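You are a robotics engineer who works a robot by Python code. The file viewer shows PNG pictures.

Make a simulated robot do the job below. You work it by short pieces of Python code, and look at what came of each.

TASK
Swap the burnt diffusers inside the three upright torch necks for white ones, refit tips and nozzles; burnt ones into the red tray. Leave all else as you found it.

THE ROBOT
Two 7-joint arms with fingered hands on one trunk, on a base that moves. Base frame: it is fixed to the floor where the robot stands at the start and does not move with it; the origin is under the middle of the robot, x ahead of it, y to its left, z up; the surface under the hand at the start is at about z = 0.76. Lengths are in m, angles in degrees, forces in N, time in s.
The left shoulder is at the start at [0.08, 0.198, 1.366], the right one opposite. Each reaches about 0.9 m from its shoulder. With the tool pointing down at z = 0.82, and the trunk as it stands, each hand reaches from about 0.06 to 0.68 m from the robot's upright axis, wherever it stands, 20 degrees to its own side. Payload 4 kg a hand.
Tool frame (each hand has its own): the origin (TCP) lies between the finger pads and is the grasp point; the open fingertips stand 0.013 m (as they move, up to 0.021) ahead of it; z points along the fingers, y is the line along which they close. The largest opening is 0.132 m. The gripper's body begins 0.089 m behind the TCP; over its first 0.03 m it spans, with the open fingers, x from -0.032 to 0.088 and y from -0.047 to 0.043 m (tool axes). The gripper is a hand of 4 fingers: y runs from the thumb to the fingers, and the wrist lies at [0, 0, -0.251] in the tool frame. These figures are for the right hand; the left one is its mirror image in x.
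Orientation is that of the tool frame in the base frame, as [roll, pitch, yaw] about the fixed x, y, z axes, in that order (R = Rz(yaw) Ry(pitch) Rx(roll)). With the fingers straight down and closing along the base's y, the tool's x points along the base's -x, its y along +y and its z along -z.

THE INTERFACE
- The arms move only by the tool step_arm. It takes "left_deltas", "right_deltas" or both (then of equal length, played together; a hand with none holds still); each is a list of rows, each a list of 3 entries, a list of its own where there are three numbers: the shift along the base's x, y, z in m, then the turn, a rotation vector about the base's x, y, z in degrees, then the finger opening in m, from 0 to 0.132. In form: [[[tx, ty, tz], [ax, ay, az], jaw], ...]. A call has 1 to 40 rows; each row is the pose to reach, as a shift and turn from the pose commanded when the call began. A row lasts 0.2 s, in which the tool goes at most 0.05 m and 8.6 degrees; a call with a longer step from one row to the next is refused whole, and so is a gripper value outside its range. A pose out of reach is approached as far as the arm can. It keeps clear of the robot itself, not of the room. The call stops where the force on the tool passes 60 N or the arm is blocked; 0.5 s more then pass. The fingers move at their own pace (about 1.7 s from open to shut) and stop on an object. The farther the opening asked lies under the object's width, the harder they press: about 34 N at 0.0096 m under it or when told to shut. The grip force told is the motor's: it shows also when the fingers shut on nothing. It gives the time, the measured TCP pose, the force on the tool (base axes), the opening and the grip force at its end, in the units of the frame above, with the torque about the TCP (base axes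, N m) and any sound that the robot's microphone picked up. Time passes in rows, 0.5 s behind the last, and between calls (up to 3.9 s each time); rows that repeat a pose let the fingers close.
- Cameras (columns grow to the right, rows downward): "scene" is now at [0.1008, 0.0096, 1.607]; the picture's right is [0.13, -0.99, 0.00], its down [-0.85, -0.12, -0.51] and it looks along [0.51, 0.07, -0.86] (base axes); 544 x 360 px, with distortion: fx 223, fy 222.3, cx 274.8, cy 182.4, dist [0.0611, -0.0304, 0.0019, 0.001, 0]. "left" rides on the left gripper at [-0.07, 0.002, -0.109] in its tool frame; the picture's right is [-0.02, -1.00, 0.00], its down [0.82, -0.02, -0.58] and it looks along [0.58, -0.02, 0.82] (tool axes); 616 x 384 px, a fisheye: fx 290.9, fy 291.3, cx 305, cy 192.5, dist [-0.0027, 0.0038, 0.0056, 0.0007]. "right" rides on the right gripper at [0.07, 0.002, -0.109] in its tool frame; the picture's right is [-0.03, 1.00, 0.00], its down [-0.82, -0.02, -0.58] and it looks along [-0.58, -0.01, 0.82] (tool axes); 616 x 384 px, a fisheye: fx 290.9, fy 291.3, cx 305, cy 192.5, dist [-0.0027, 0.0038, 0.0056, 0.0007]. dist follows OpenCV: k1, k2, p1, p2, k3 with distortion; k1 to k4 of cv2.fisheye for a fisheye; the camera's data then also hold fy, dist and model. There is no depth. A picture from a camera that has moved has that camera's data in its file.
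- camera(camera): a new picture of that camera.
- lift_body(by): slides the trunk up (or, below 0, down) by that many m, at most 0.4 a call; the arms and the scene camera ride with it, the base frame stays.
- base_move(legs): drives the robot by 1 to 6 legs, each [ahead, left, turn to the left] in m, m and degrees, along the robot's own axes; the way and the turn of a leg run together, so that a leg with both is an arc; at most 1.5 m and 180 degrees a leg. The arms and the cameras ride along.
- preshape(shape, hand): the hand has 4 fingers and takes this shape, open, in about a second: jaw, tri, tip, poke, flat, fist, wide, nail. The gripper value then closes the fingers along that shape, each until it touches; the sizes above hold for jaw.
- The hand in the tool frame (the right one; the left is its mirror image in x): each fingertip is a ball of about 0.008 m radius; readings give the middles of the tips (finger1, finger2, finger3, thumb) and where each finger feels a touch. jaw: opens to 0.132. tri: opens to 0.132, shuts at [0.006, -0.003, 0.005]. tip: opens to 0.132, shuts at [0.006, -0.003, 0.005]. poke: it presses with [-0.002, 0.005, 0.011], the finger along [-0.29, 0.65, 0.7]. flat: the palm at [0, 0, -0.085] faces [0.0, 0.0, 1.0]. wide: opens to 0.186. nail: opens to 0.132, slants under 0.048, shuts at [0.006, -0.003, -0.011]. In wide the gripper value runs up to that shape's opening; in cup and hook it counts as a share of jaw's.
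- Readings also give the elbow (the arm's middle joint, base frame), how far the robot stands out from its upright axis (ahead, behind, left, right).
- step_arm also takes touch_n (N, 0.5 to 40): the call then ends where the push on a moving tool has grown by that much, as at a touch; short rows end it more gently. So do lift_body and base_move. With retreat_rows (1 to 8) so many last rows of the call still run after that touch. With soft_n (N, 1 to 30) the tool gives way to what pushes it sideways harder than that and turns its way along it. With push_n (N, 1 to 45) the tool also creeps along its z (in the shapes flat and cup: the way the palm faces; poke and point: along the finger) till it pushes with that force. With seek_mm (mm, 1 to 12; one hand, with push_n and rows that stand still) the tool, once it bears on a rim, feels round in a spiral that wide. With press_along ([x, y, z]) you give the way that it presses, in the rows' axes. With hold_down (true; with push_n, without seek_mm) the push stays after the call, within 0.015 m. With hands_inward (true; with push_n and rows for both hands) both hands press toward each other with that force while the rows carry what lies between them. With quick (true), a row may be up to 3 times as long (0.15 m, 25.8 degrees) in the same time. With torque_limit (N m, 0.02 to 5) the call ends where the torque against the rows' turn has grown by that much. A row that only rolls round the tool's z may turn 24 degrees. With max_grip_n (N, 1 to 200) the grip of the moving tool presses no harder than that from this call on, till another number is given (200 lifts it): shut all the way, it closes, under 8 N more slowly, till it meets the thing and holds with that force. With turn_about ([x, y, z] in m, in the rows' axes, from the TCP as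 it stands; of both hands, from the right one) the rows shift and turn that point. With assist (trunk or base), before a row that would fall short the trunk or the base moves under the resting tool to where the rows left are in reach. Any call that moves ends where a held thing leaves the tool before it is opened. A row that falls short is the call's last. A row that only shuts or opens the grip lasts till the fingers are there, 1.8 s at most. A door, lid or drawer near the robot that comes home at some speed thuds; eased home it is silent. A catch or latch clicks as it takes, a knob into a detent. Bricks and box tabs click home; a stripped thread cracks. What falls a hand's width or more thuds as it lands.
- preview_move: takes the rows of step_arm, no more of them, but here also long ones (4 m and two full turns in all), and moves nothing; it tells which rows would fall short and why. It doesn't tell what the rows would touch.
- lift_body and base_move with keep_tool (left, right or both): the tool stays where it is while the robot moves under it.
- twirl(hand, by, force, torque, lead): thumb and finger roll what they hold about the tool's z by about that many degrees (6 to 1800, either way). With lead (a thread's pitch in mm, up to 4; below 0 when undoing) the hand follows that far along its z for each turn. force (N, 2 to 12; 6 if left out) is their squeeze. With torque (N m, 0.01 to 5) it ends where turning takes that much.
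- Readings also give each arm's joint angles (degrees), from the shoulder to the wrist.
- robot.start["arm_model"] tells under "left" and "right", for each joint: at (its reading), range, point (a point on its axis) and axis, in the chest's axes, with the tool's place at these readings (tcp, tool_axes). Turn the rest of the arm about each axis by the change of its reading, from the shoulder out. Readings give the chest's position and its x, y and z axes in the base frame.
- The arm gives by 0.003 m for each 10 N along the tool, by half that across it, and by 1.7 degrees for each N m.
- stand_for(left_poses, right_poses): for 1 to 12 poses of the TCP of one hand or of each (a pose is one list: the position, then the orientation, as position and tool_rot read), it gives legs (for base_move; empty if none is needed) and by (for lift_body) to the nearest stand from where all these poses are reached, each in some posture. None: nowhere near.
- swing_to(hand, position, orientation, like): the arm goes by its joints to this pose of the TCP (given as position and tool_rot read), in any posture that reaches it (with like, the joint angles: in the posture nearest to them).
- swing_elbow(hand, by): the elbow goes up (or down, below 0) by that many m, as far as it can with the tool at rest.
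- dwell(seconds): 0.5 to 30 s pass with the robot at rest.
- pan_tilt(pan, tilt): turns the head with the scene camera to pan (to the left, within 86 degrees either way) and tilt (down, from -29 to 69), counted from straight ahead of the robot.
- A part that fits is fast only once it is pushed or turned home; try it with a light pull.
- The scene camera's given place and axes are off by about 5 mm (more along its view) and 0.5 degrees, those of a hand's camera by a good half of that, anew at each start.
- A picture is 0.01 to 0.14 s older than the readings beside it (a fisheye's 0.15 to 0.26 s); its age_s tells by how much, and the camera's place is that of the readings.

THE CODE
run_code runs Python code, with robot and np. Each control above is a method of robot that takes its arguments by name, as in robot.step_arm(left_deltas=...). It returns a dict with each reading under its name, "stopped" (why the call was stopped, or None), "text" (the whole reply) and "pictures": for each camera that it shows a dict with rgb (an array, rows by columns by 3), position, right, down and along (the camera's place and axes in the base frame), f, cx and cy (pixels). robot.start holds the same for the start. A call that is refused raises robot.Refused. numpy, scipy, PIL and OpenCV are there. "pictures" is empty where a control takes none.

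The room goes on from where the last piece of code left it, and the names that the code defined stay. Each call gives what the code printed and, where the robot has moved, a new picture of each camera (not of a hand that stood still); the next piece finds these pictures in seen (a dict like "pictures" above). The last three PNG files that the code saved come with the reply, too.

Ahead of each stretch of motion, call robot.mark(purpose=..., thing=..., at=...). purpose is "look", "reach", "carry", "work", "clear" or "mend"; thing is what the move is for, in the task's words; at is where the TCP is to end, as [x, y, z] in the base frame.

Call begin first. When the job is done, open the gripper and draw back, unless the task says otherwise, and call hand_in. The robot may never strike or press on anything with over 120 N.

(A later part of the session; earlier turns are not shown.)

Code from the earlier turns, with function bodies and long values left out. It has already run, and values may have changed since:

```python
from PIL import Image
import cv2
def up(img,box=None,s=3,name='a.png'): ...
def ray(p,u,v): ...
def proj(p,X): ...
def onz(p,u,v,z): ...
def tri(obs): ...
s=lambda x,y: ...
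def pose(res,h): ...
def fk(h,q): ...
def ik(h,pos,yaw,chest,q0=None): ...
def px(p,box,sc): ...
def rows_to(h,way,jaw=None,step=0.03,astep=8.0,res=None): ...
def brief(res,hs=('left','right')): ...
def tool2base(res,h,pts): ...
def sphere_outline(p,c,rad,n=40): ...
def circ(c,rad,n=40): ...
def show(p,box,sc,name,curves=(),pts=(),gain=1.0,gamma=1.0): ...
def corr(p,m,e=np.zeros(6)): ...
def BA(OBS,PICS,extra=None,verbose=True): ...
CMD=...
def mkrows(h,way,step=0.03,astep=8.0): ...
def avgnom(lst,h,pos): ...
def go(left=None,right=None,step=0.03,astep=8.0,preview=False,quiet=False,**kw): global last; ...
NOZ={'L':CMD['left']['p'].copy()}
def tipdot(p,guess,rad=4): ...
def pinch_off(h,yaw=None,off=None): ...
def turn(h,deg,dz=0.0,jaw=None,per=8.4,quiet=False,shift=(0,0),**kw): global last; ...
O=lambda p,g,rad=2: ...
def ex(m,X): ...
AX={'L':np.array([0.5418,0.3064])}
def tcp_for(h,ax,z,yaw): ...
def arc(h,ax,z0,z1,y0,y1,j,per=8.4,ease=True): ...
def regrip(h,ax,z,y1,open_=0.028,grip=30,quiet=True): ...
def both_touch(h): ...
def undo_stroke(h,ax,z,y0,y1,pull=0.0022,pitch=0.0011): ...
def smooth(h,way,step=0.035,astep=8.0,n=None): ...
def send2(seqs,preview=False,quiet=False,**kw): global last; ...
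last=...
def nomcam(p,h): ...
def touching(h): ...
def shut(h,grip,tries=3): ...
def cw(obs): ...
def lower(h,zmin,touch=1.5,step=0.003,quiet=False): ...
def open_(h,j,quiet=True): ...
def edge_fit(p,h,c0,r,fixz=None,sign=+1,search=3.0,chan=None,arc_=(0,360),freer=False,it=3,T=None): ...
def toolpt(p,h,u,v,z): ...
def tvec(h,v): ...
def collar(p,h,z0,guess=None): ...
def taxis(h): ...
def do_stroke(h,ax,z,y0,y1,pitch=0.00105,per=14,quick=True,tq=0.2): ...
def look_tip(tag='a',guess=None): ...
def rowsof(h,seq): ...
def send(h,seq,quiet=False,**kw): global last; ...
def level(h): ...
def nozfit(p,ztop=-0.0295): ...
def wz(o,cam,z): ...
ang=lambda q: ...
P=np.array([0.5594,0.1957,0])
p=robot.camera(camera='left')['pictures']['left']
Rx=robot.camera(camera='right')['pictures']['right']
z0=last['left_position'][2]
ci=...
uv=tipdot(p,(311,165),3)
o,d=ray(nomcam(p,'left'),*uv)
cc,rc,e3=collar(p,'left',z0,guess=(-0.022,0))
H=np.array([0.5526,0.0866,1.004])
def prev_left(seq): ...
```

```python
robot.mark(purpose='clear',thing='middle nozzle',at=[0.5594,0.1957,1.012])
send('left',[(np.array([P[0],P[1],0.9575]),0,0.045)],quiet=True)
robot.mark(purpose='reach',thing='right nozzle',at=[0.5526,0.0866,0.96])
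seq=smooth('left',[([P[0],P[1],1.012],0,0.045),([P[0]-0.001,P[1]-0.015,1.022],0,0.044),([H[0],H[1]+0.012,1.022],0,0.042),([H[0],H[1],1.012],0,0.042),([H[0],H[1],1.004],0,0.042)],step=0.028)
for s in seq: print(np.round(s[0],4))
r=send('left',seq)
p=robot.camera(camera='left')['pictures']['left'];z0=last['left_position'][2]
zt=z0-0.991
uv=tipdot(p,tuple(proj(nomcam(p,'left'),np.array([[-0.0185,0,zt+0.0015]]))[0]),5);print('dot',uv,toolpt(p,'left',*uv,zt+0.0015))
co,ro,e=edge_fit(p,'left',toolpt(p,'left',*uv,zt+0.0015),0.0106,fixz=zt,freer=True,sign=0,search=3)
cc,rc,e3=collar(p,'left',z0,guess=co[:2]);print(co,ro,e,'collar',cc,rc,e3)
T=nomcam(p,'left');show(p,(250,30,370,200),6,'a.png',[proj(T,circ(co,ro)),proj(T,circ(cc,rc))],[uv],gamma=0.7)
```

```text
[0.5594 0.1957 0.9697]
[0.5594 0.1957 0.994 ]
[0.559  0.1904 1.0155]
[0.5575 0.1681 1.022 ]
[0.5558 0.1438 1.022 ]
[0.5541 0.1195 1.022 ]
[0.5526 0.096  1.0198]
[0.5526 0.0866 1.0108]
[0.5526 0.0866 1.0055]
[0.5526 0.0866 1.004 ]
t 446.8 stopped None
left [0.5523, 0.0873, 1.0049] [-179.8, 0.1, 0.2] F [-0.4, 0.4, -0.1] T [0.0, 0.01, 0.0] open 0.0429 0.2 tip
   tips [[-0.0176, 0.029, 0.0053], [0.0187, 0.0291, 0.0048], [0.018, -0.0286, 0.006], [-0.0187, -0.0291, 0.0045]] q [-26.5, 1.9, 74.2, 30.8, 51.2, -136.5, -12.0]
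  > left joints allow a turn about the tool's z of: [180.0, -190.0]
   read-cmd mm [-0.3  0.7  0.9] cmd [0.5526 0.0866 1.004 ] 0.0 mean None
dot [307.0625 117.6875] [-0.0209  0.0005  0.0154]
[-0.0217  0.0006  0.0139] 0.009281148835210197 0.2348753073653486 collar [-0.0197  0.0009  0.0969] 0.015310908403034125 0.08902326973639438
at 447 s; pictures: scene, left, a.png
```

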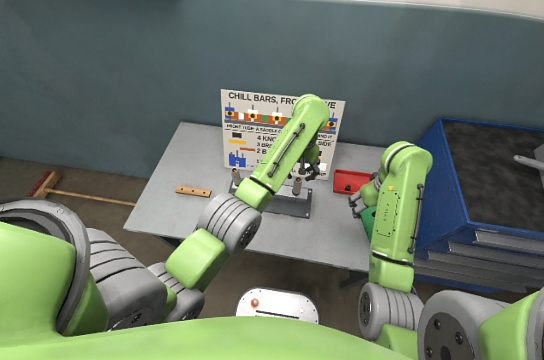

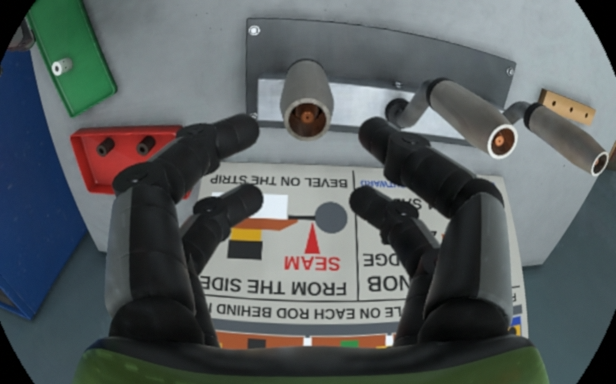

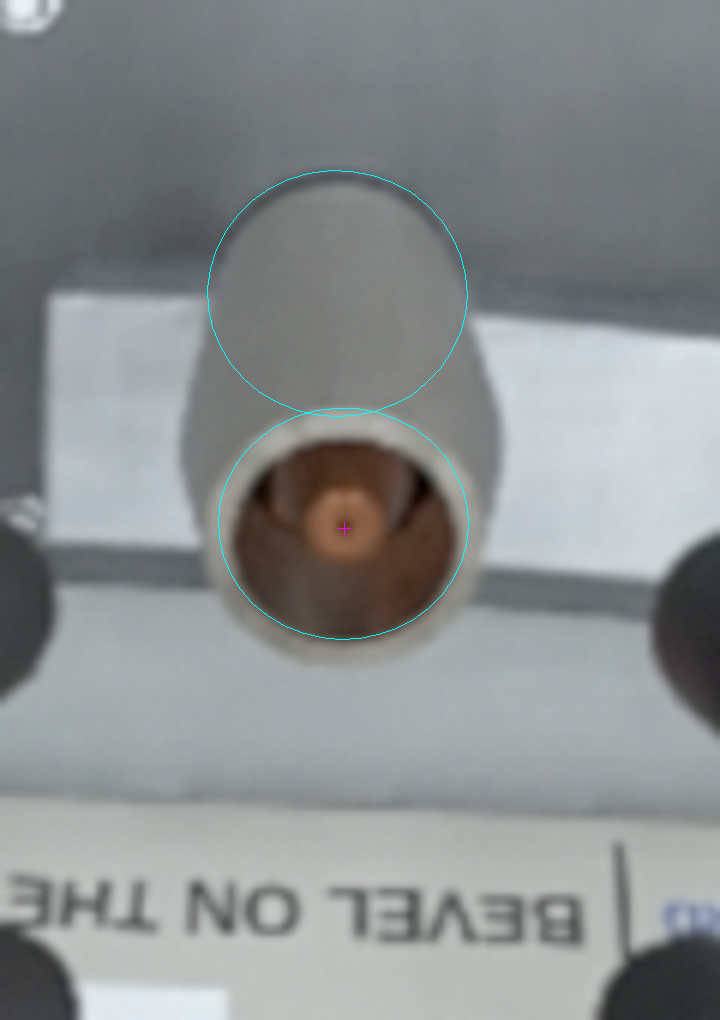

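```python
H=np.array([0.5510,0.0864,0.96])
r=send('left',smooth('left',[([H[0],H[1],0.99],0,0.042),(H,0,0.042)],step=0.016),touch_n=6)
p=robot.camera(camera='left')['pictures']['left'];z0=last['left_position'][2]
zt=z0-0.991
uv=tipdot(p,(307,170),5);print('dot',uv,toolpt(p,'left',*uv,zt+0.0015))
ci,ri,e=edge_fit(p,'left',toolpt(p,'left',*uv,zt+0.0015),0.0087,fixz=zt,freer=True,sign=-1,search=4)
cc,rc,e3=collar(p,'left',z0,guess=ci[:2]);print(ci,ri,e,'collar',cc,rc,e3)
T=nomcam(p,'left');show(p,(250,50,370,220),6,'a.png',[proj(T,circ(ci,ri)),proj(T,circ(cc,rc))],[uv],gamma=0.7)
```

```text
t 449.2 stopped None
left [0.5508, 0.0859, 0.9615] [-179.8, 0.1, 0.2] F [-0.8, 0.1, -0.2] T [0.01, 0.01, -0.01] open 0.0429 0.1 tip
   tips [[-0.0176, 0.029, 0.0053], [0.0187, 0.0291, 0.0048], [0.018, -0.0286, 0.006], [-0.0187, -0.0291, 0.0045]] q [-26.5, 1.2, 67.4, 34.9, 47.1, -130.4, -16.0]
  > left joints allow a turn about the tool's z of: [180.0, -200.0]
   read-cmd mm [-0.2 -0.5  1.5] cmd [0.551  0.0864 0.96  ] 0.0 mean None
dot [309.3125 172.6875] [-0.0186 -0.0001 -0.028 ]
[-0.0174 -0.0002 -0.0295] 0.008557961638076478 0.03503415345804898 collar [-0.0179  0.0002  0.0535] 0.014712784659660385 0.09447956246364865
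at 449 s; pictures: scene, left, a.png
```

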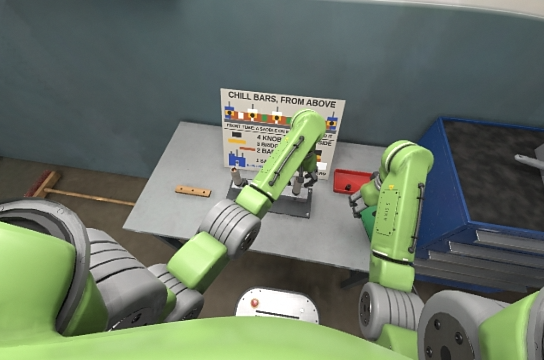

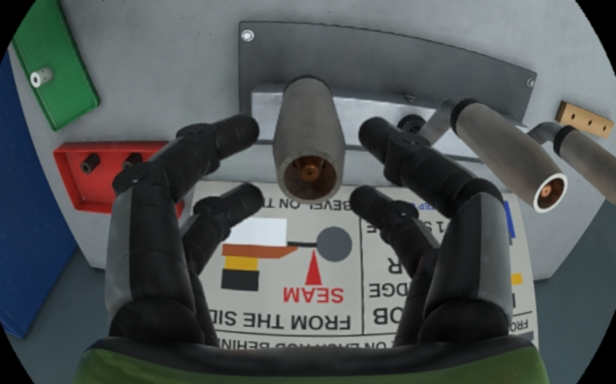

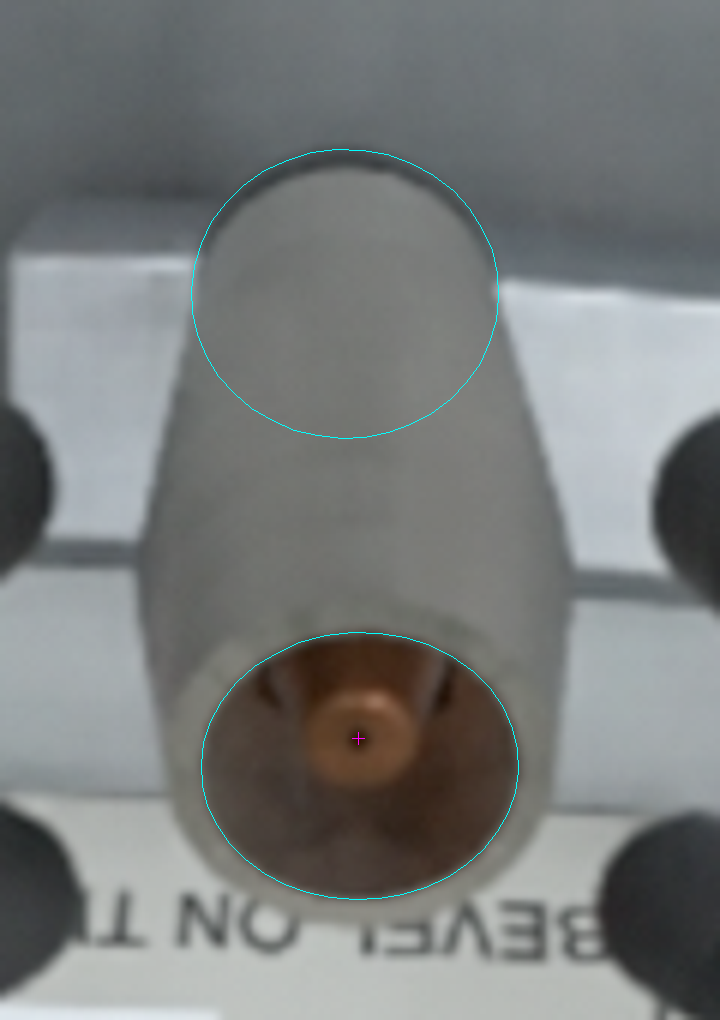

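```python
AX['R']=np.array([0.5331,0.0863])
H=np.array([0.5518,0.0864,0.96])
send('left',[(H,0,0.0)]*3,max_grip_n=30,quiet=True)
if not touching('left'): shut('left',30)
brief(last,('left',))
assert touching('left') and last['left_opening']>0.010
robot.mark(purpose='work',thing='pull the right nozzle off',at=[0.5518,0.0864,0.978])
r=send('left',[(H+[0,0,0.003*i],0,0.0) for i in range(1,7)],touch_n=22)
```

```text
t 451.7 stopped None
left [0.5506, 0.0873, 0.9611] [-179.8, 0.1, 0.1] F [-2.0, 0.3, -0.2] T [-0.03, -0.05, -0.03] open 0.0157 29.4 tip
   tips [[-0.0178, 0.0191, 0.0039], [0.0182, 0.0062, 0.0044], [0.0178, -0.0035, 0.005], [-0.0185, -0.0178, 0.0045]] q [-26.5, 1.1, 67.4, 35.0, 47.0, -130.3, -16.2]
  > left_touch: [[-0.0173, 0.0151, 0.0048], -, -, [-0.0171, -0.0135, 0.0043]]
  > left joints allow a turn about the tool's z of: [180.0, -200.0]
   mean [-1.56, 0.16, -0.13]
t 451.7 stopped None
left [0.5506, 0.0873, 0.9611] [-179.8, 0.1, 0.1] F [-2.0, 0.3, -0.2] T [-0.03, -0.05, -0.03] open 0.0157 29.4 tip
   tips [[-0.0178, 0.0191, 0.0039], [0.0182, 0.0062, 0.0044], [0.0178, -0.0035, 0.005], [-0.0185, -0.0178, 0.0045]] q [-26.5, 1.1, 67.4, 35.0, 47.0, -130.3, -16.2]
  > left_touch: [[-0.0173, 0.0151, 0.0048], -, -, [-0.0171, -0.0135, 0.0043]]
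  > left joints allow a turn about the tool's z of: [180.0, -200.0]
t 453.4 stopped None
left [0.5515, 0.0855, 0.9802] [-179.8, 0.0, 0.2] F [-1.5, 0.4, -1.2] T [0.02, -0.01, 0.0] open 0.0156 24.2 tip
   tips [[-0.0173, 0.0186, 0.0048], [0.0182, 0.0062, 0.0044], [0.0178, -0.0035, 0.005], [-0.0185, -0.0189, 0.0054]] q [-26.5, 1.5, 70.1, 33.6, 48.9, -133.1, -14.2]
  > left_touch: [[-0.0171, 0.0151, 0.0046], -, -, [-0.0169, -0.0148, 0.0052]]
  > left joints allow a turn about the tool's z of: [180.0, -190.0]
  > heard: pop
   read-cmd mm [-0.3 -0.9  2.2] cmd [0.5518 0.0864 0.978 ] 0 mean None
at 453 s; pictures: scene, left
```

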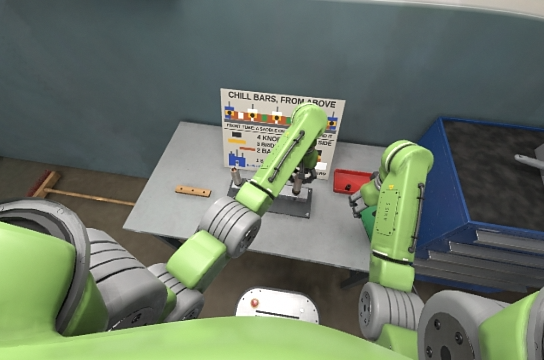

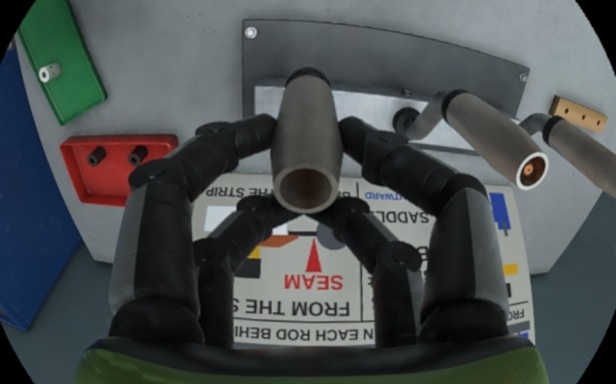

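```python
S=seen['scene']
T=S
cs=[proj(T,circ([0.426,0.1445,0.76],0.0137))]+[proj(T,circ([NOZ[k][0]-0.019,NOZ[k][1],0.76],0.0137)) for k in NOZ]
show(S,(160,150,400,290),4,'a.png',cs)
p=seen['left'];T=nomcam(p,'left')
z0=last['left_position'][2]
for uv in [(243,19),(300,21),(400,32),(460,45)]:
    q=toolpt(p,'left',*uv,z0-0.766);print(np.array(last['left_position'])[:2]+[q[0],-q[1]])
```

```text
[0.4909 0.0172]
[0.4943 0.0777]
[0.4976 0.1863]
[0.5    0.2627]
at 453 s; pictures: a.png
```

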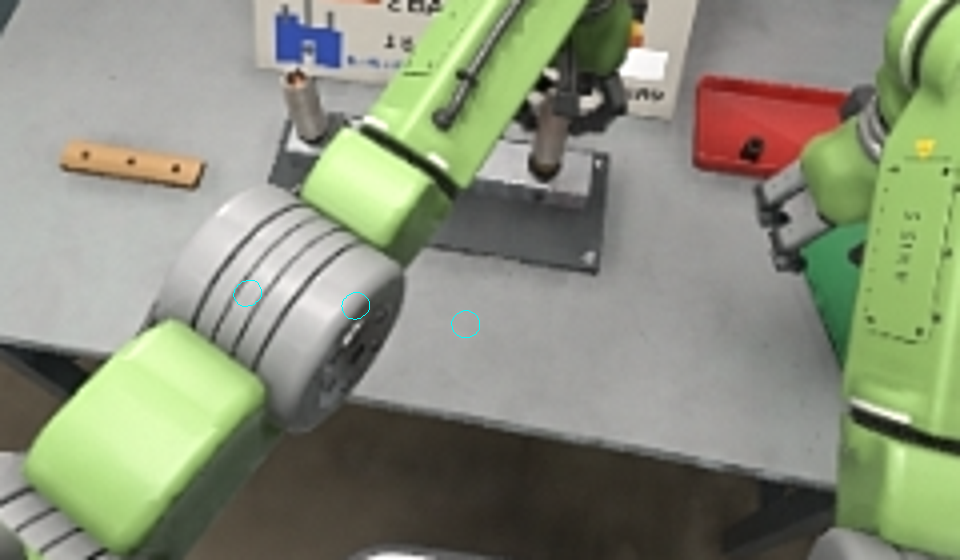

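```python
B=np.array([0.445,0.1445,0.826])
robot.mark(purpose='carry',thing='right nozzle to the bench',at=[0.445,0.1445,0.808])
r=send('left',[(np.array([H[0],H[1],z]),0,0.0) for z in (0.986,0.998,1.012,1.026,1.040,1.050)],touch_n=8,quiet=True)
assert not r['stopped'],r['stopped']
seq=smooth('left',[([H[0]-0.004,H[1]+0.002,1.057],0,0.0),([0.52,H[1]+0.015,1.055],0,0.0),([0.481,H[1]+0.033,1.035],0,0.0),([0.452,0.138,0.95],0,0.0),([B[0],B[1],0.87],0,0.0),(B,0,0.0)],step=0.03)
prev_left(seq)
r=send('left',seq)
assert not r['stopped'] and touching('left')
r=lower('left',0.802,touch=2.0,step=0.004)
```

```text
13 ['every row is in reach']
t 459.6 stopped None
left [0.4445, 0.1448, 0.8264] [-179.8, 0.1, 0.2] F [0.0, 0.4, -0.6] T [0.02, -0.01, -0.03] open 0.0146 30.0 tip
   tips [[-0.0184, 0.0191, 0.0038], [0.0182, 0.0062, 0.0044], [0.0178, -0.0035, 0.005], [-0.0181, -0.0176, 0.0046]] q [-25.9, -28.1, 66.3, 51.4, 35.0, -109.2, -28.8]
  > left_touch: [[-0.0175, 0.0139, 0.0041], -, -, [-0.0161, -0.0121, 0.0039]]
  > left joints allow a turn about the tool's z of: [150.0, -200.0]
   read-cmd mm [-0.5  0.3  0.4] cmd [0.445  0.1445 0.826 ] 0.0 mean None
t 461.4 stopped stopped in row 6 (left hand): the force on the tool changed by as much as was asked; the commanded pose now lies on the row's line, as far along as the tool got
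left [0.4453, 0.1439, 0.8094] [-179.8, 0.2, 0.2] F [-1.0, 0.3, 0.2] T [-0.04, 0.03, -0.04] open 0.0149 30.1 tip
   tips [[-0.0184, 0.0191, 0.0038], [0.0182, 0.0062, 0.0044], [0.0178, -0.0035, 0.005], [-0.0179, -0.0163, 0.0051]] q [-25.8, -26.4, 63.6, 50.2, 33.5, -106.1, -30.4]
  > left_touch: [[-0.0171, 0.0144, 0.0037], -, -, [-0.0173, -0.0128, 0.0043]]
  > left joints allow a turn about the tool's z of: [140.0, -210.0]
  > stopped in row 6 (left hand): the force on the tool changed by as much as was asked; the commanded pose now lies on the row's line, as far along as the tool got
   read-cmd mm [ 0.3 -0.6  0. ] cmd [0.445  0.1445 0.8094] 0.0 mean None
at 461 s; pictures: scene, left
```

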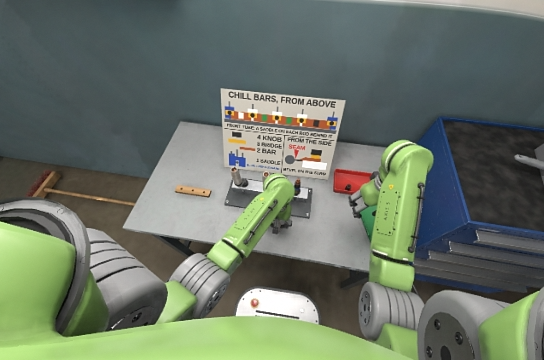

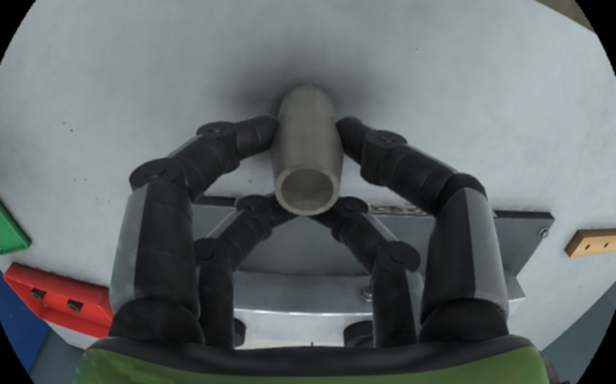

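```python
p=robot.camera(camera='left')['pictures']['left'];zt=-0.031
ci,ri,e1=edge_fit(p,'left',toolpt(p,'left',307,188,zt),0.0087,fixz=zt,freer=True,sign=0,search=3)
cb,rb,e2=edge_fit(p,'left',toolpt(p,'left',307,106,zt+0.08),0.0137,fixz=zt+0.08,sign=0,arc_=(115,245),search=5)
print(ci,ri,e1,cb,e2)
T=nomcam(p,'left');show(p,(250,60,370,230),6,'a.png',[proj(T,circ(ci,ri)),proj(T,circ(cb,0.0137))],gamma=0.7)
```

```text
[-0.0137  0.0006 -0.031 ] 0.008498785549458453 0.04831891117858082 [-0.0142  0.0004  0.049 ] 0.7107008898598774
at 461 s; pictures: a.png
```

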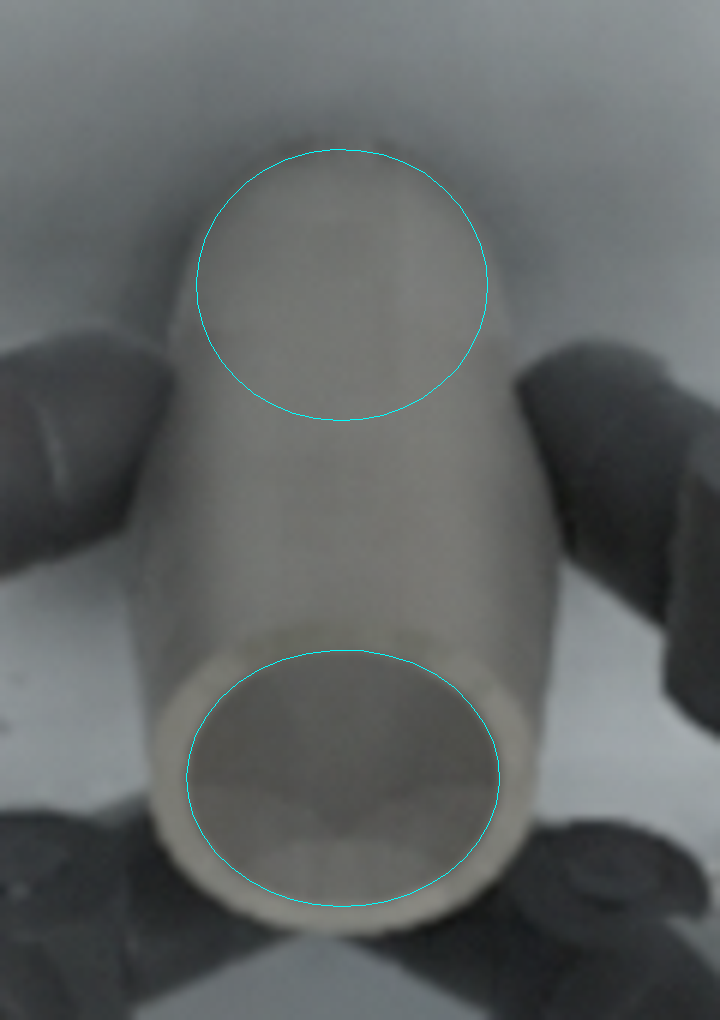

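```python
NOZ['R']=np.array([0.445-0.0142+0.0187,0.1445-0.0005,0.8094])
robot.mark(purpose='clear',thing='right nozzle',at=[0.445,0.1445,0.87])
open_('left',0.046)
p=robot.camera(camera='left')['pictures']['left']
ci,ri,e1=edge_fit(p,'left',toolpt(p,'left',307,187,zt),0.0087,fixz=zt,freer=True,sign=0,search=3);print('nozzle after release',ci,ri,e1,last['left_opening'],last.get('left_touch'))
assert last['left_opening']>0.036
A=AX['R'];Hh=tcp_for('left',A,1.006,0)
robot.mark(purpose='reach',thing='right tip',at=[float(Hh[0]),float(Hh[1]),0.978])
seq=smooth('left',[([0.445,0.1445,0.875],0,0.046),([0.455,0.125,0.96],0,0.04),([0.478,0.105,1.012],0,0.034),([0.52,0.093,1.02],0,0.03),([Hh[0],Hh[1],1.014],0,0.03),(Hh,0,0.03)],step=0.032)
prev_left(seq)
r=send('left',seq+[seq[-1]])
p=robot.camera(camera='left')['pictures']['left'];z0=last['left_position'][2]
cc,rc,e3=collar(p,'left',z0);uv=tipdot(p,tuple(proj(nomcam(p,'left'),np.array([[cc[0],cc[1],z0-0.9895]]))[0]),4)
print('collar',cc,rc,e3,'dot',uv,toolpt(p,'left',*uv,z0-0.9895))
T=nomcam(p,'left');show(p,(270,45,345,135),10,'a.png',[proj(T,circ(cc,rc))],[uv],gamma=0.7)
```

```text
nozzle after release [-0.0152 -0.     -0.031 ] 0.008585732311037233 0.028485826730484963 0.0457 None
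12 ['every row is in reach']
t 465.8 stopped None
left [0.5512, 0.0864, 1.0061] [-179.8, 0.1, 0.2] F [-0.1, -0.3, 0.3] T [0.0, 0.02, 0.0] open 0.0293 0.0 tip
   tips [[-0.0183, 0.0222, 0.0044], [0.017, 0.022, 0.005], [0.0182, -0.0226, 0.0052], [-0.0181, -0.0231, 0.0051]] q [-26.5, 2.7, 71.2, 35.3, 54.3, -140.8, -8.8]
  > left joints allow a turn about the tool's z of: [180.0, -190.0]
   read-cmd mm [-0.2 -0.1  0.1] cmd [0.5514 0.0865 1.006 ] 0.0 mean None
collar [-0.0178  0.0001  0.0981] 0.014391826348533811 0.24892344152695742 dot [308.5625 122.5625] [-0.0181 -0.0003  0.0166]
at 466 s; pictures: scene, left, a.png
```

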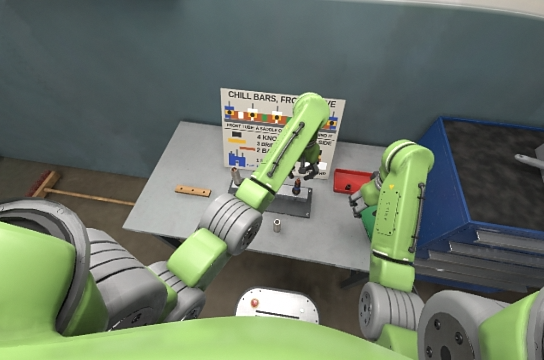

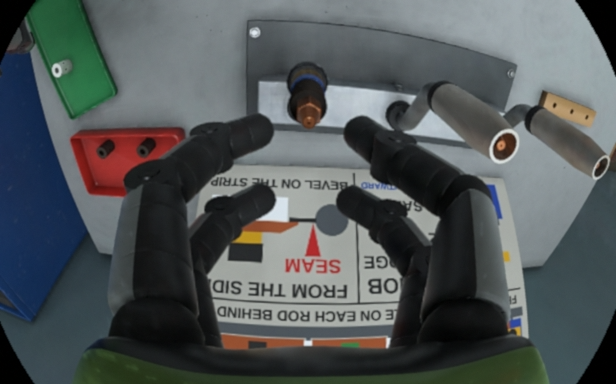

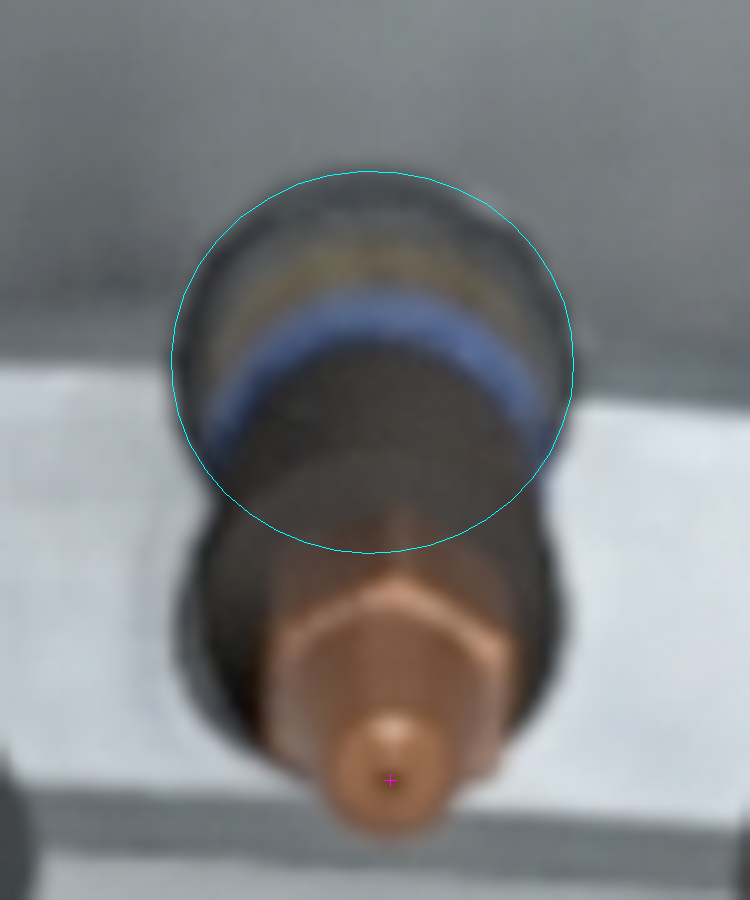

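```python
NOZ['R']=np.array([0.4485,0.1445,0.8094])
AX['R']=np.array([0.5334,0.0865]);A=AX['R']
seq=arc('left',A,1.006,0.978,0,-122,0.03,per=17)
full=seq+arc('left',A,0.978,0.979,-122,-142,0.03,per=20)+arc('left',A,0.979,0.982,-142,172,0.03,per=20)
prev_left(full)
```

```text
29 ['every row is in reach']
at 466 s; pictures: scene
```

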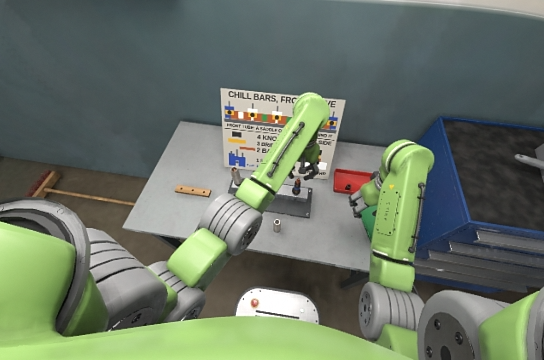

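```python
r=send('left',seq+[seq[-1]],quick=True)
assert not r['stopped']
p=robot.camera(camera='left')['pictures']['left'];z0=last['left_position'][2]
cc,rc,e3=collar(p,'left',z0);uv=tipdot(p,tuple(proj(nomcam(p,'left'),np.array([[cc[0],cc[1],z0-0.9895]]))[0]),4)
print('collar',cc,rc,e3,'dot',uv,toolpt(p,'left',*uv,z0-0.9895))
T=nomcam(p,'left');show(p,(260,50,360,170),7,'a.png',[proj(T,circ(cc,rc))],[uv],gamma=0.7)
if abs(cc[0]+0.0183)<0.0016 and abs(cc[1])<0.002: shut('left',30)
```

```text
t 468.1 stopped None
left [0.5254, 0.0722, 0.9769] [-180.0, 0.1, -122.0] F [-0.2, -0.4, 0.1] T [0.0, 0.0, -0.01] open 0.0293 0.2 tip
   tips [[-0.0183, 0.0222, 0.0044], [0.017, 0.022, 0.005], [0.0182, -0.0226, 0.0052], [-0.0181, -0.0231, 0.0051]] q [-29.6, 3.1, 51.9, 58.6, 61.4, -149.6, -120.8]
  > left joints allow a turn about the tool's z of: [60.0, -310.0]
   read-cmd mm [ 1.5  1.3 -1.1] cmd [0.5239 0.0709 0.978 ] -122.0 mean None
collar [-0.0177  0.0001  0.0689] 0.014484906759407924 0.20014473276327382 dot [309.1875 152.8125] [-0.0177 -0.0003 -0.0126]
t 469.6 stopped None
left [0.5255, 0.072, 0.9772] [-179.8, 0.0, -121.7] F [-1.5, 0.3, -0.1] T [0.0, 0.05, 0.04] open 0.0056 30.2 tip
   tips [[-0.0182, 0.0139, 0.0057], [0.0183, 0.0061, 0.0044], [0.018, -0.0065, 0.0047], [-0.018, -0.0132, 0.0046]] q [-29.6, 3.1, 52.0, 58.5, 61.5, -149.7, -120.6]
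  > left_touch: [[-0.0186, 0.0093, 0.0073], -, -, [-0.018, -0.0054, 0.0049]]
  > left joints allow a turn about the tool's z of: [60.0, -310.0]
   mean [-0.08, 0.2, 0.3]
at 470 s; pictures: scene, left, a.png
```

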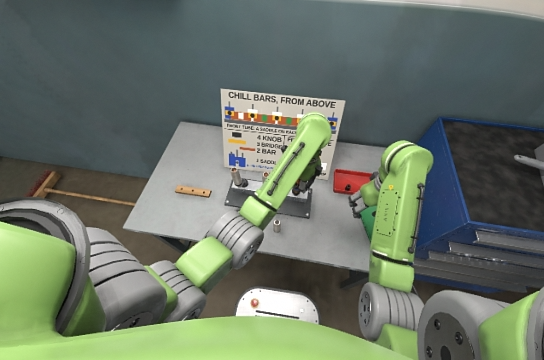

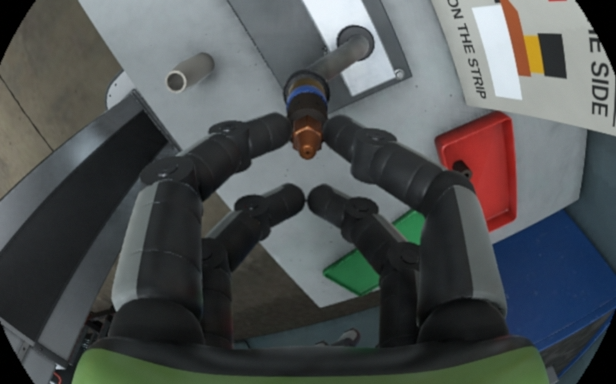

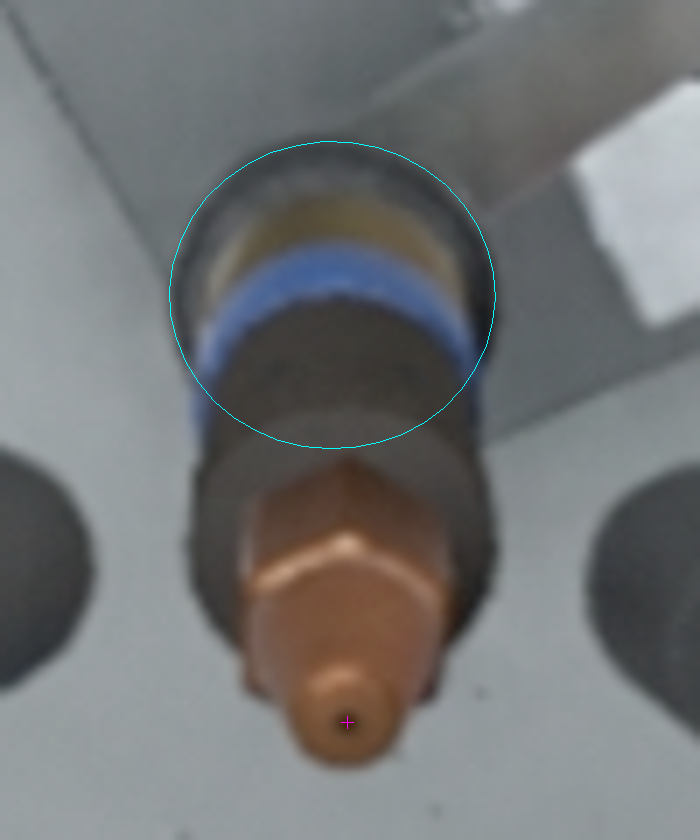

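```python
robot.mark(purpose='work',thing='unscrew the right tip',at=[float(x) for x in tcp_for('left',A,0.982,168)])
seq=arc('left',A,0.978,0.9793,-122,170,0.0,per=8.4)
print(len(seq))
r=send('left',seq,torque_limit=0.5)
p=look_tip()
```

```text
37
t 477.8 stopped None
left [0.5227, 0.088, 0.9767] [-179.4, 0.2, 170.3] F [22.1, -5.2, -2.3] T [0.0, -0.03, -0.05] open 0.0053 29.8 tip
   tips [[-0.0184, 0.008, 0.0034], [0.0181, 0.0046, 0.0041], [0.0179, -0.004, 0.0037], [-0.0203, -0.0064, 0.0029]] q [-27.8, -11.0, 96.3, 12.2, 41.1, -119.5, 148.8]
  > left_touch: [[-0.0157, 0.0065, 0.0082], -, -, [-0.0164, -0.0058, 0.0051]]
  > left joints allow a turn about the tool's z of: [350.0, -20.0]
   read-cmd mm [ 7.4 -1.5 -2.6] cmd [0.5153 0.0895 0.9793] 170.0 mean None
collar [-0.0186  0.0008  0.0687] 0.0104 dot [307.1875 168.1875] tip top z if on axis 1.0019 torque about axis -0.022
at 478 s; pictures: scene, left, a.png
```

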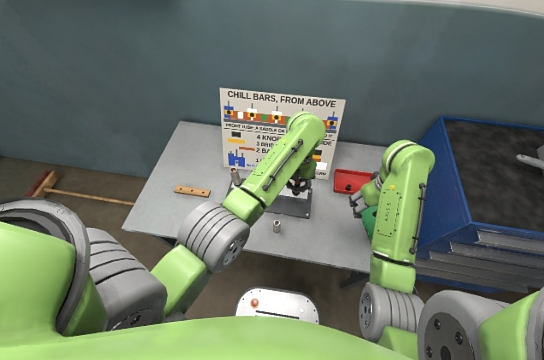

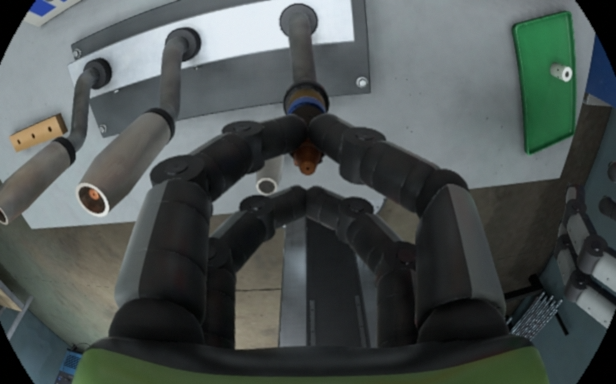

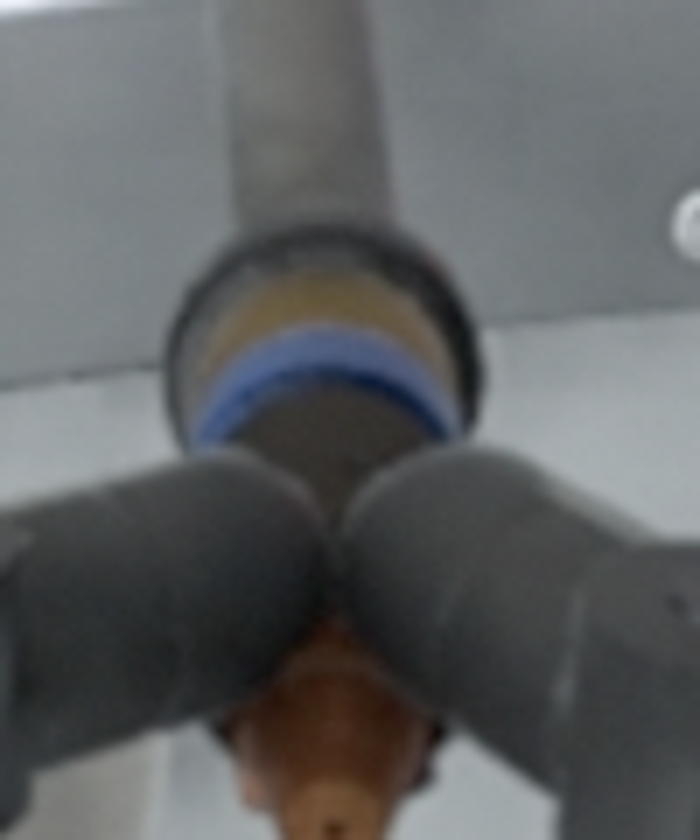

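```python
robot.mark(purpose='mend',thing='right tip: pinch slipped off the hex',at=[float(x) for x in CMD['left']['p']])
r=open_('left',0.028,quiet=False)
p=look_tip()
Rx=robot.camera(camera='right')['pictures']['right'];Image.fromarray(np.asarray(Rx['rgb'])).save('b.png')
```

```text
t 479.6 stopped None
left [0.5202, 0.0881, 0.979] [-179.4, 0.1, 170.3] F [0.7, -1.0, -0.8] T [-0.01, 0.0, 0.01] open 0.0285 0.0 tip
   tips [[-0.0174, 0.0224, 0.0055], [0.0174, 0.0216, 0.0048], [0.018, -0.0227, 0.0048], [-0.0189, -0.0225, 0.0049]] q [-27.6, -9.8, 95.4, 11.7, 41.2, -119.7, 148.7]
  > left joints allow a turn about the tool's z of: [350.0, -20.0]
   read-cmd mm [ 4.9 -1.4 -0.3] cmd [0.5153 0.0895 0.9793] 170.0 mean [5.97, -0.43, -1.75]
collar [-0.0114  0.0006  0.071 ] 0.0146 dot [308.8125 164.4375] tip top z if on axis 0.9893 torque about axis 0.026
at 480 s; pictures: scene, left, a.png, b.png
```

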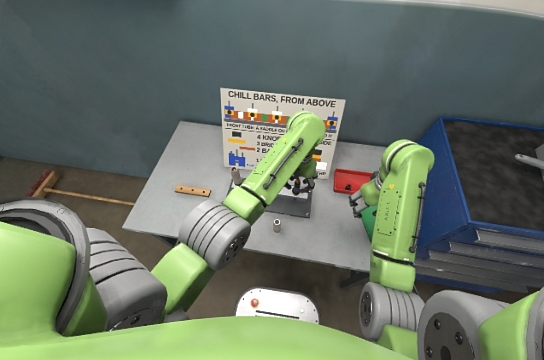

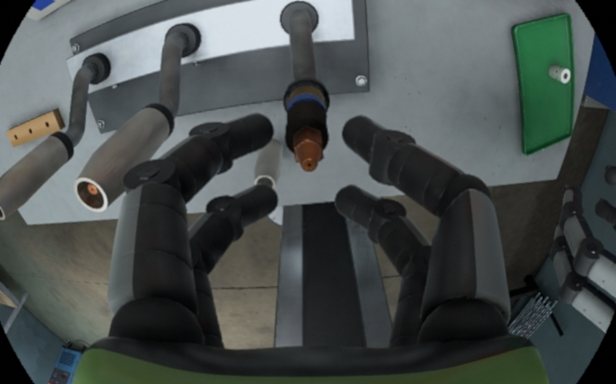

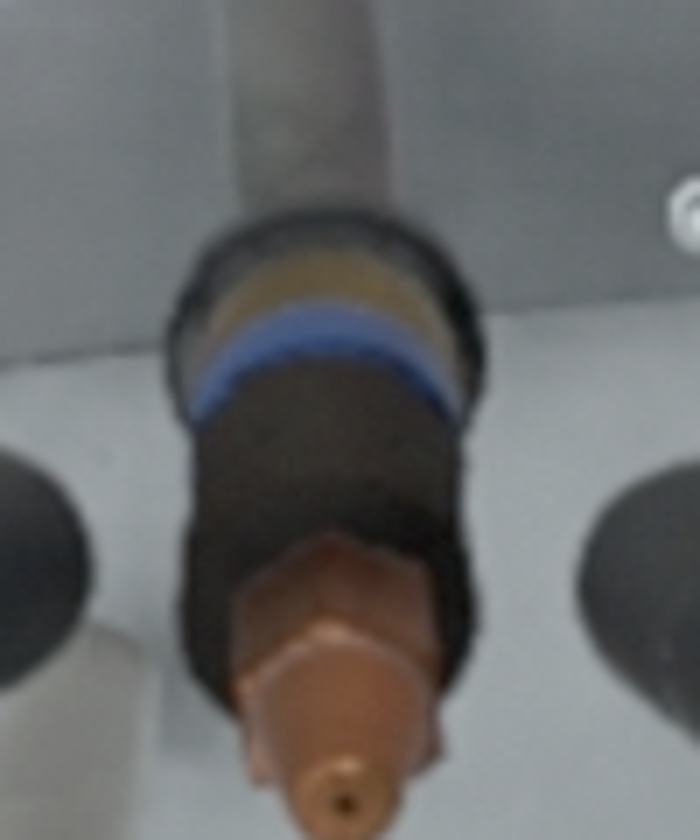

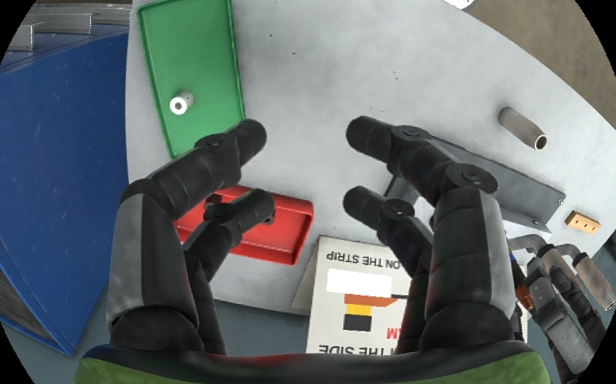

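```python
r=robot.camera(camera='left');print(r['text'][:1500])
for j in robot.start['arm_model']['left']['joints'] if isinstance(robot.start['arm_model']['left'],dict) and 'joints' in robot.start['arm_model']['left'] else [robot.start['arm_model']['left']]: print(j)
p=r['pictures']['left'];print(p['position'],p['along'])
print(collar(p,'left',0.979,guess=(-0.012,0)))
print(last['text'])
```

```text
taken
{'at': [5.88, -48.94, 95.11, 64.48, 56.44, -143.36, 140.56], 'range': [[-107.0, 107.0], [-66.0, 124.0], [-26.0, 95.0], [2.0, 147.0], [-164.0, 164.0], [-164.0, 164.0], [-172.0, 172.0]], 'point': [[0.0785, 0.1973, 0.1003], [0.0786, 0.1973, 0.0002], [-0.0473, 0.1844, -0.1102], [0.0982, 0.1993, -0.2003], [0.2017, 0.21, -0.1995], [0.3947, 0.2299, -0.1262], [0.3949, 0.23, -0.1962]], 'axis': [[-0.001, -0.0002, 1.0], [0.1025, -0.9947, -0.0001], [0.1025, -0.9947, -0.0001], [0.1025, -0.9947, -0.0001], [-0.9305, -0.0958, -0.3535], [-0.6701, -0.5503, 0.4981], [-0.0021, -0.0012, 1.0]], 'slides': [False, False, False, False, False, False, False], 'tcp': [0.3953, 0.2302, -0.3775], 'tool_axes': [[-1.0, 0.0006, -0.0021], [0.0006, 1.0, 0.0012], [0.0021, 0.0012, -1.0]]}
[0.5895 0.0817 1.087 ] [-0.5729  0.0746 -0.8162]
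(array([-0.0113,  0.0006,  0.071 ]), np.float64(0.014675759148078399), 0.08514506665263989)
time_s: 479.6
left_position: [0.5202, 0.0881, 0.979]
left_tool_rot: [-179.4, 0.1, 170.3]
left_ft_force: [0.7, -1.0, -0.8]
left_mean force: [5.97, -0.43, -1.75]
left_ft_torque: [-0.01, 0.0, 0.01]
left_opening: 0.0285
left_finger_force: 0.0
left_shape: tip
left_fingertips: [[-0.0174, 0.0224, 0.0055], [0.0174, 0.0216, 0.0048], [0.018, -0.0227, 0.0048], [-0.0189, -0.0225, 0.0049]]
left_joint angles: [-27.6, -9.8, 95.4, 11.7, 41.2, -119.7, 148.7]
left_elbow: [0.2473, 0.2348, 1.2282]
right_position: [0.4606, -0.13, 0.9754]
right_tool_rot: [-179.8, 0.1, -165.2]
right_ft_force: [0.8, -0.1, 1.5]
right_mean force: [-0.01, 0.2, -0.02]
right_ft_torque: [0.01, -0.01, -0.01]
right_opening: 0.0328
right_finger_force: 0.0
right_shape: tip
right_fingertips: [[0.0174, 0.0255, 0.0046], [-0.0183, 0.0254, 0.005], [-0.018, -0.0248, 0.0048], [0.018, -0.0252, 0.0053]]
right_joint angles: [5.7, -33.6, 75.9, 72.6, 115.3, 153.2, 4.8]
right_elbow: [0.1679, -0.1001, 1.1307]
left joints allow a turn about the tool's z of: [350.0, -20.0]
trunk travel left (down, up): [-0.78, 0.06]
robot x, y, heading: [0.0407, 0.0989, 0.1]
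stands out: [0.575, 0.275, 0.289, 0.302]
chest position: [0.0445, 0.1016, 1.3714]
chest axes: [[1.0, 0.0, -0.0019], [0.0, 1.0, 0.0006], [0.0019, -0.0006, 1.0]]
head pan, tilt: [7.7, 59.3]
at 480 s; pictures: none, as the robot has not moved
```

```python
print(robot.preview_move(left_deltas=[[[0,0,0],[0,0,0],0.028]])['text'])
print(robot.preview_move(left_deltas=[[[-0.005,0,0],[0,0,0],0.028]])['text'])
S2=robot.camera(camera='scene')['pictures']['scene']
def shiftof(a,b,box):
    A_=cv2.resize(np.asarray(a['rgb']).mean(2).astype(np.float32)[box[1]:box[3],box[0]:box[2]],None,fx=8,fy=8,interpolation=cv2.INTER_CUBIC)
    B_=cv2.resize(np.asarray(b['rgb']).mean(2).astype(np.float32)[box[1]-3:box[3]+3,box[0]-3:box[2]+3],None,fx=8,fy=8,interpolation=cv2.INTER_CUBIC)
    m=cv2.matchTemplate(B_,A_,cv2.TM_CCOEFF_NORMED);j,i=np.unravel_index(m.argmax(),m.shape);return (i-24)/8,(j-24)/8,round(float(m.max()),3)
for nm,box in dict(plate=(298,207,316,222),wood=(172,182,212,200),tray=(331,166,350,196),edge=(120,215,140,238)).items(): print(nm,shiftof(S,S2,box))
print(S['position'],S2['position'],S['along'],S2['along'])
```

```text
every row is in reach
left fingertips at the last pose, as now bent (base frame): [[0.537, 0.108, 0.973], [0.502, 0.115, 0.973], [0.494, 0.071, 0.974], [0.53, 0.065, 0.974]]
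every row is in reach
left fingertips at the last pose, as now bent (base frame): [[0.532, 0.108, 0.973], [0.497, 0.115, 0.973], [0.489, 0.071, 0.974], [0.525, 0.065, 0.974]]
plate (np.float64(-0.125), np.float64(-0.125), 0.968)
wood (np.float64(-0.125), np.float64(-0.25), 0.977)
tray (np.float64(0.25), np.float64(-0.25), 0.984)
edge (np.float64(-0.375), np.float64(-0.25), 0.997)
[0.1429 0.1106 1.6148] [0.1432 0.1108 1.6123] [ 0.505   0.0689 -0.8603] [ 0.5049  0.0688 -0.8604]
at 480 s; pictures: scene
```

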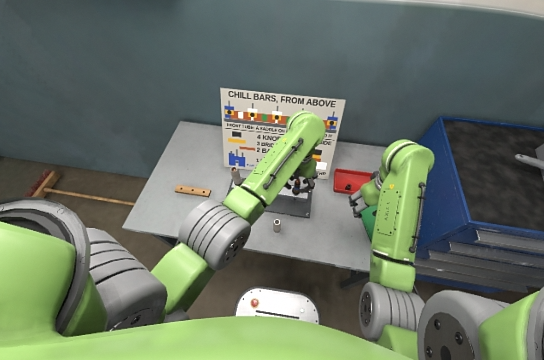

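```python
robot.mark(purpose='work',thing='unscrew the right tip',at=[float(x) for x in tcp_for('left',A,0.9793,-142)])
seq=[(CMD['left']['p'].copy(),170,0.034)]+arc('left',A,0.9793,0.9793,170,100,0.034,per=17)
r=send('left',seq,quick=True)
p=look_tip()
print(last['chest position'])
```

```text
t 481.7 stopped None
left [0.5309, 0.1054, 0.9791] [-179.7, -0.3, 100.1] F [-0.5, 0.1, -0.8] T [-0.01, -0.01, -0.04] open 0.0339 0.1 tip
   tips [[-0.019, 0.025, 0.0047], [0.0184, 0.0249, 0.0051], [0.0185, -0.0242, 0.0045], [-0.0196, -0.0251, 0.0047]] q [-25.6, -8.2, 86.3, 24.1, 46.1, -128.7, 81.8]
  > left joints allow a turn about the tool's z of: [280.0, -90.0]
   read-cmd mm [ 0.9  0.9 -0.2] cmd [0.53   0.1045 0.9793] 100.0 mean None
collar [-0.0189  0.0002  0.0711] 0.0145 dot [309.3125 150.4375] tip top z if on axis 0.992 torque about axis -0.031
[0.0436, 0.1021, 1.3684]
at 482 s; pictures: scene, left, a.png
```

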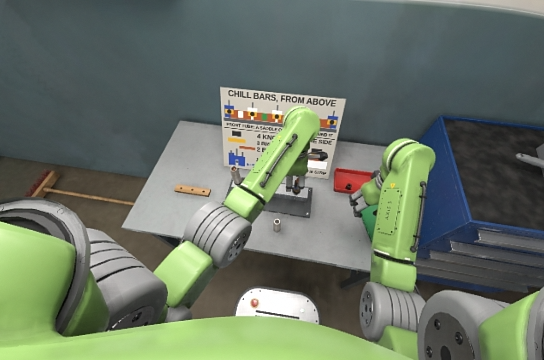

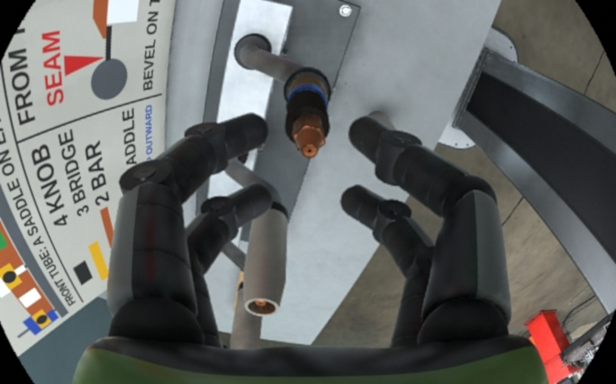

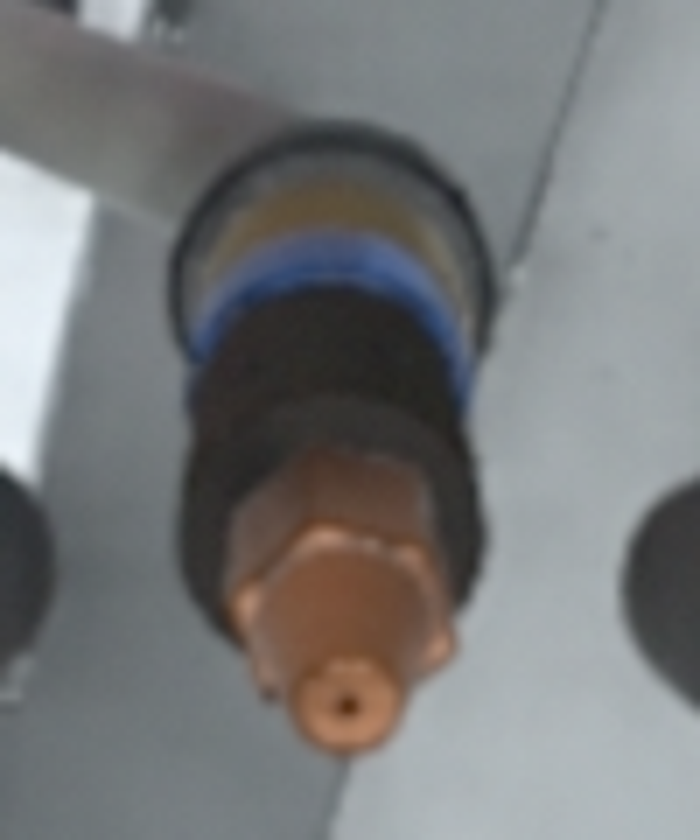

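```python
seq=arc('left',A,0.9793,0.978,100,-123,0.03,per=20)
r=send('left',seq+[seq[-1]],quick=True)
p=look_tip()
print(last['chest position'])
```

```text
t 484.8 stopped None
left [0.5246, 0.0704, 0.9768] [-179.7, -0.1, -123.1] F [0.3, 0.1, 0.5] T [-0.02, -0.02, -0.01] open 0.029 0.1 tip
   tips [[-0.0181, 0.023, 0.005], [0.0182, 0.0216, 0.0056], [0.0179, -0.0226, 0.006], [-0.0196, -0.0227, 0.0049]] q [-29.7, 2.1, 55.2, 56.5, 61.8, -149.9, -121.6]
  > left joints allow a turn about the tool's z of: [60.0, -310.0]
   read-cmd mm [ 1.  -0.6 -1.2] cmd [0.5236 0.071  0.978 ] -123.0 mean None
collar [-0.0179  0.0006  0.0688] 0.0145 dot [308.1875 151.8125] tip top z if on axis 0.9889 torque about axis -0.006
[0.0436, 0.1019, 1.3688]
at 485 s; pictures: scene, left, a.png
```

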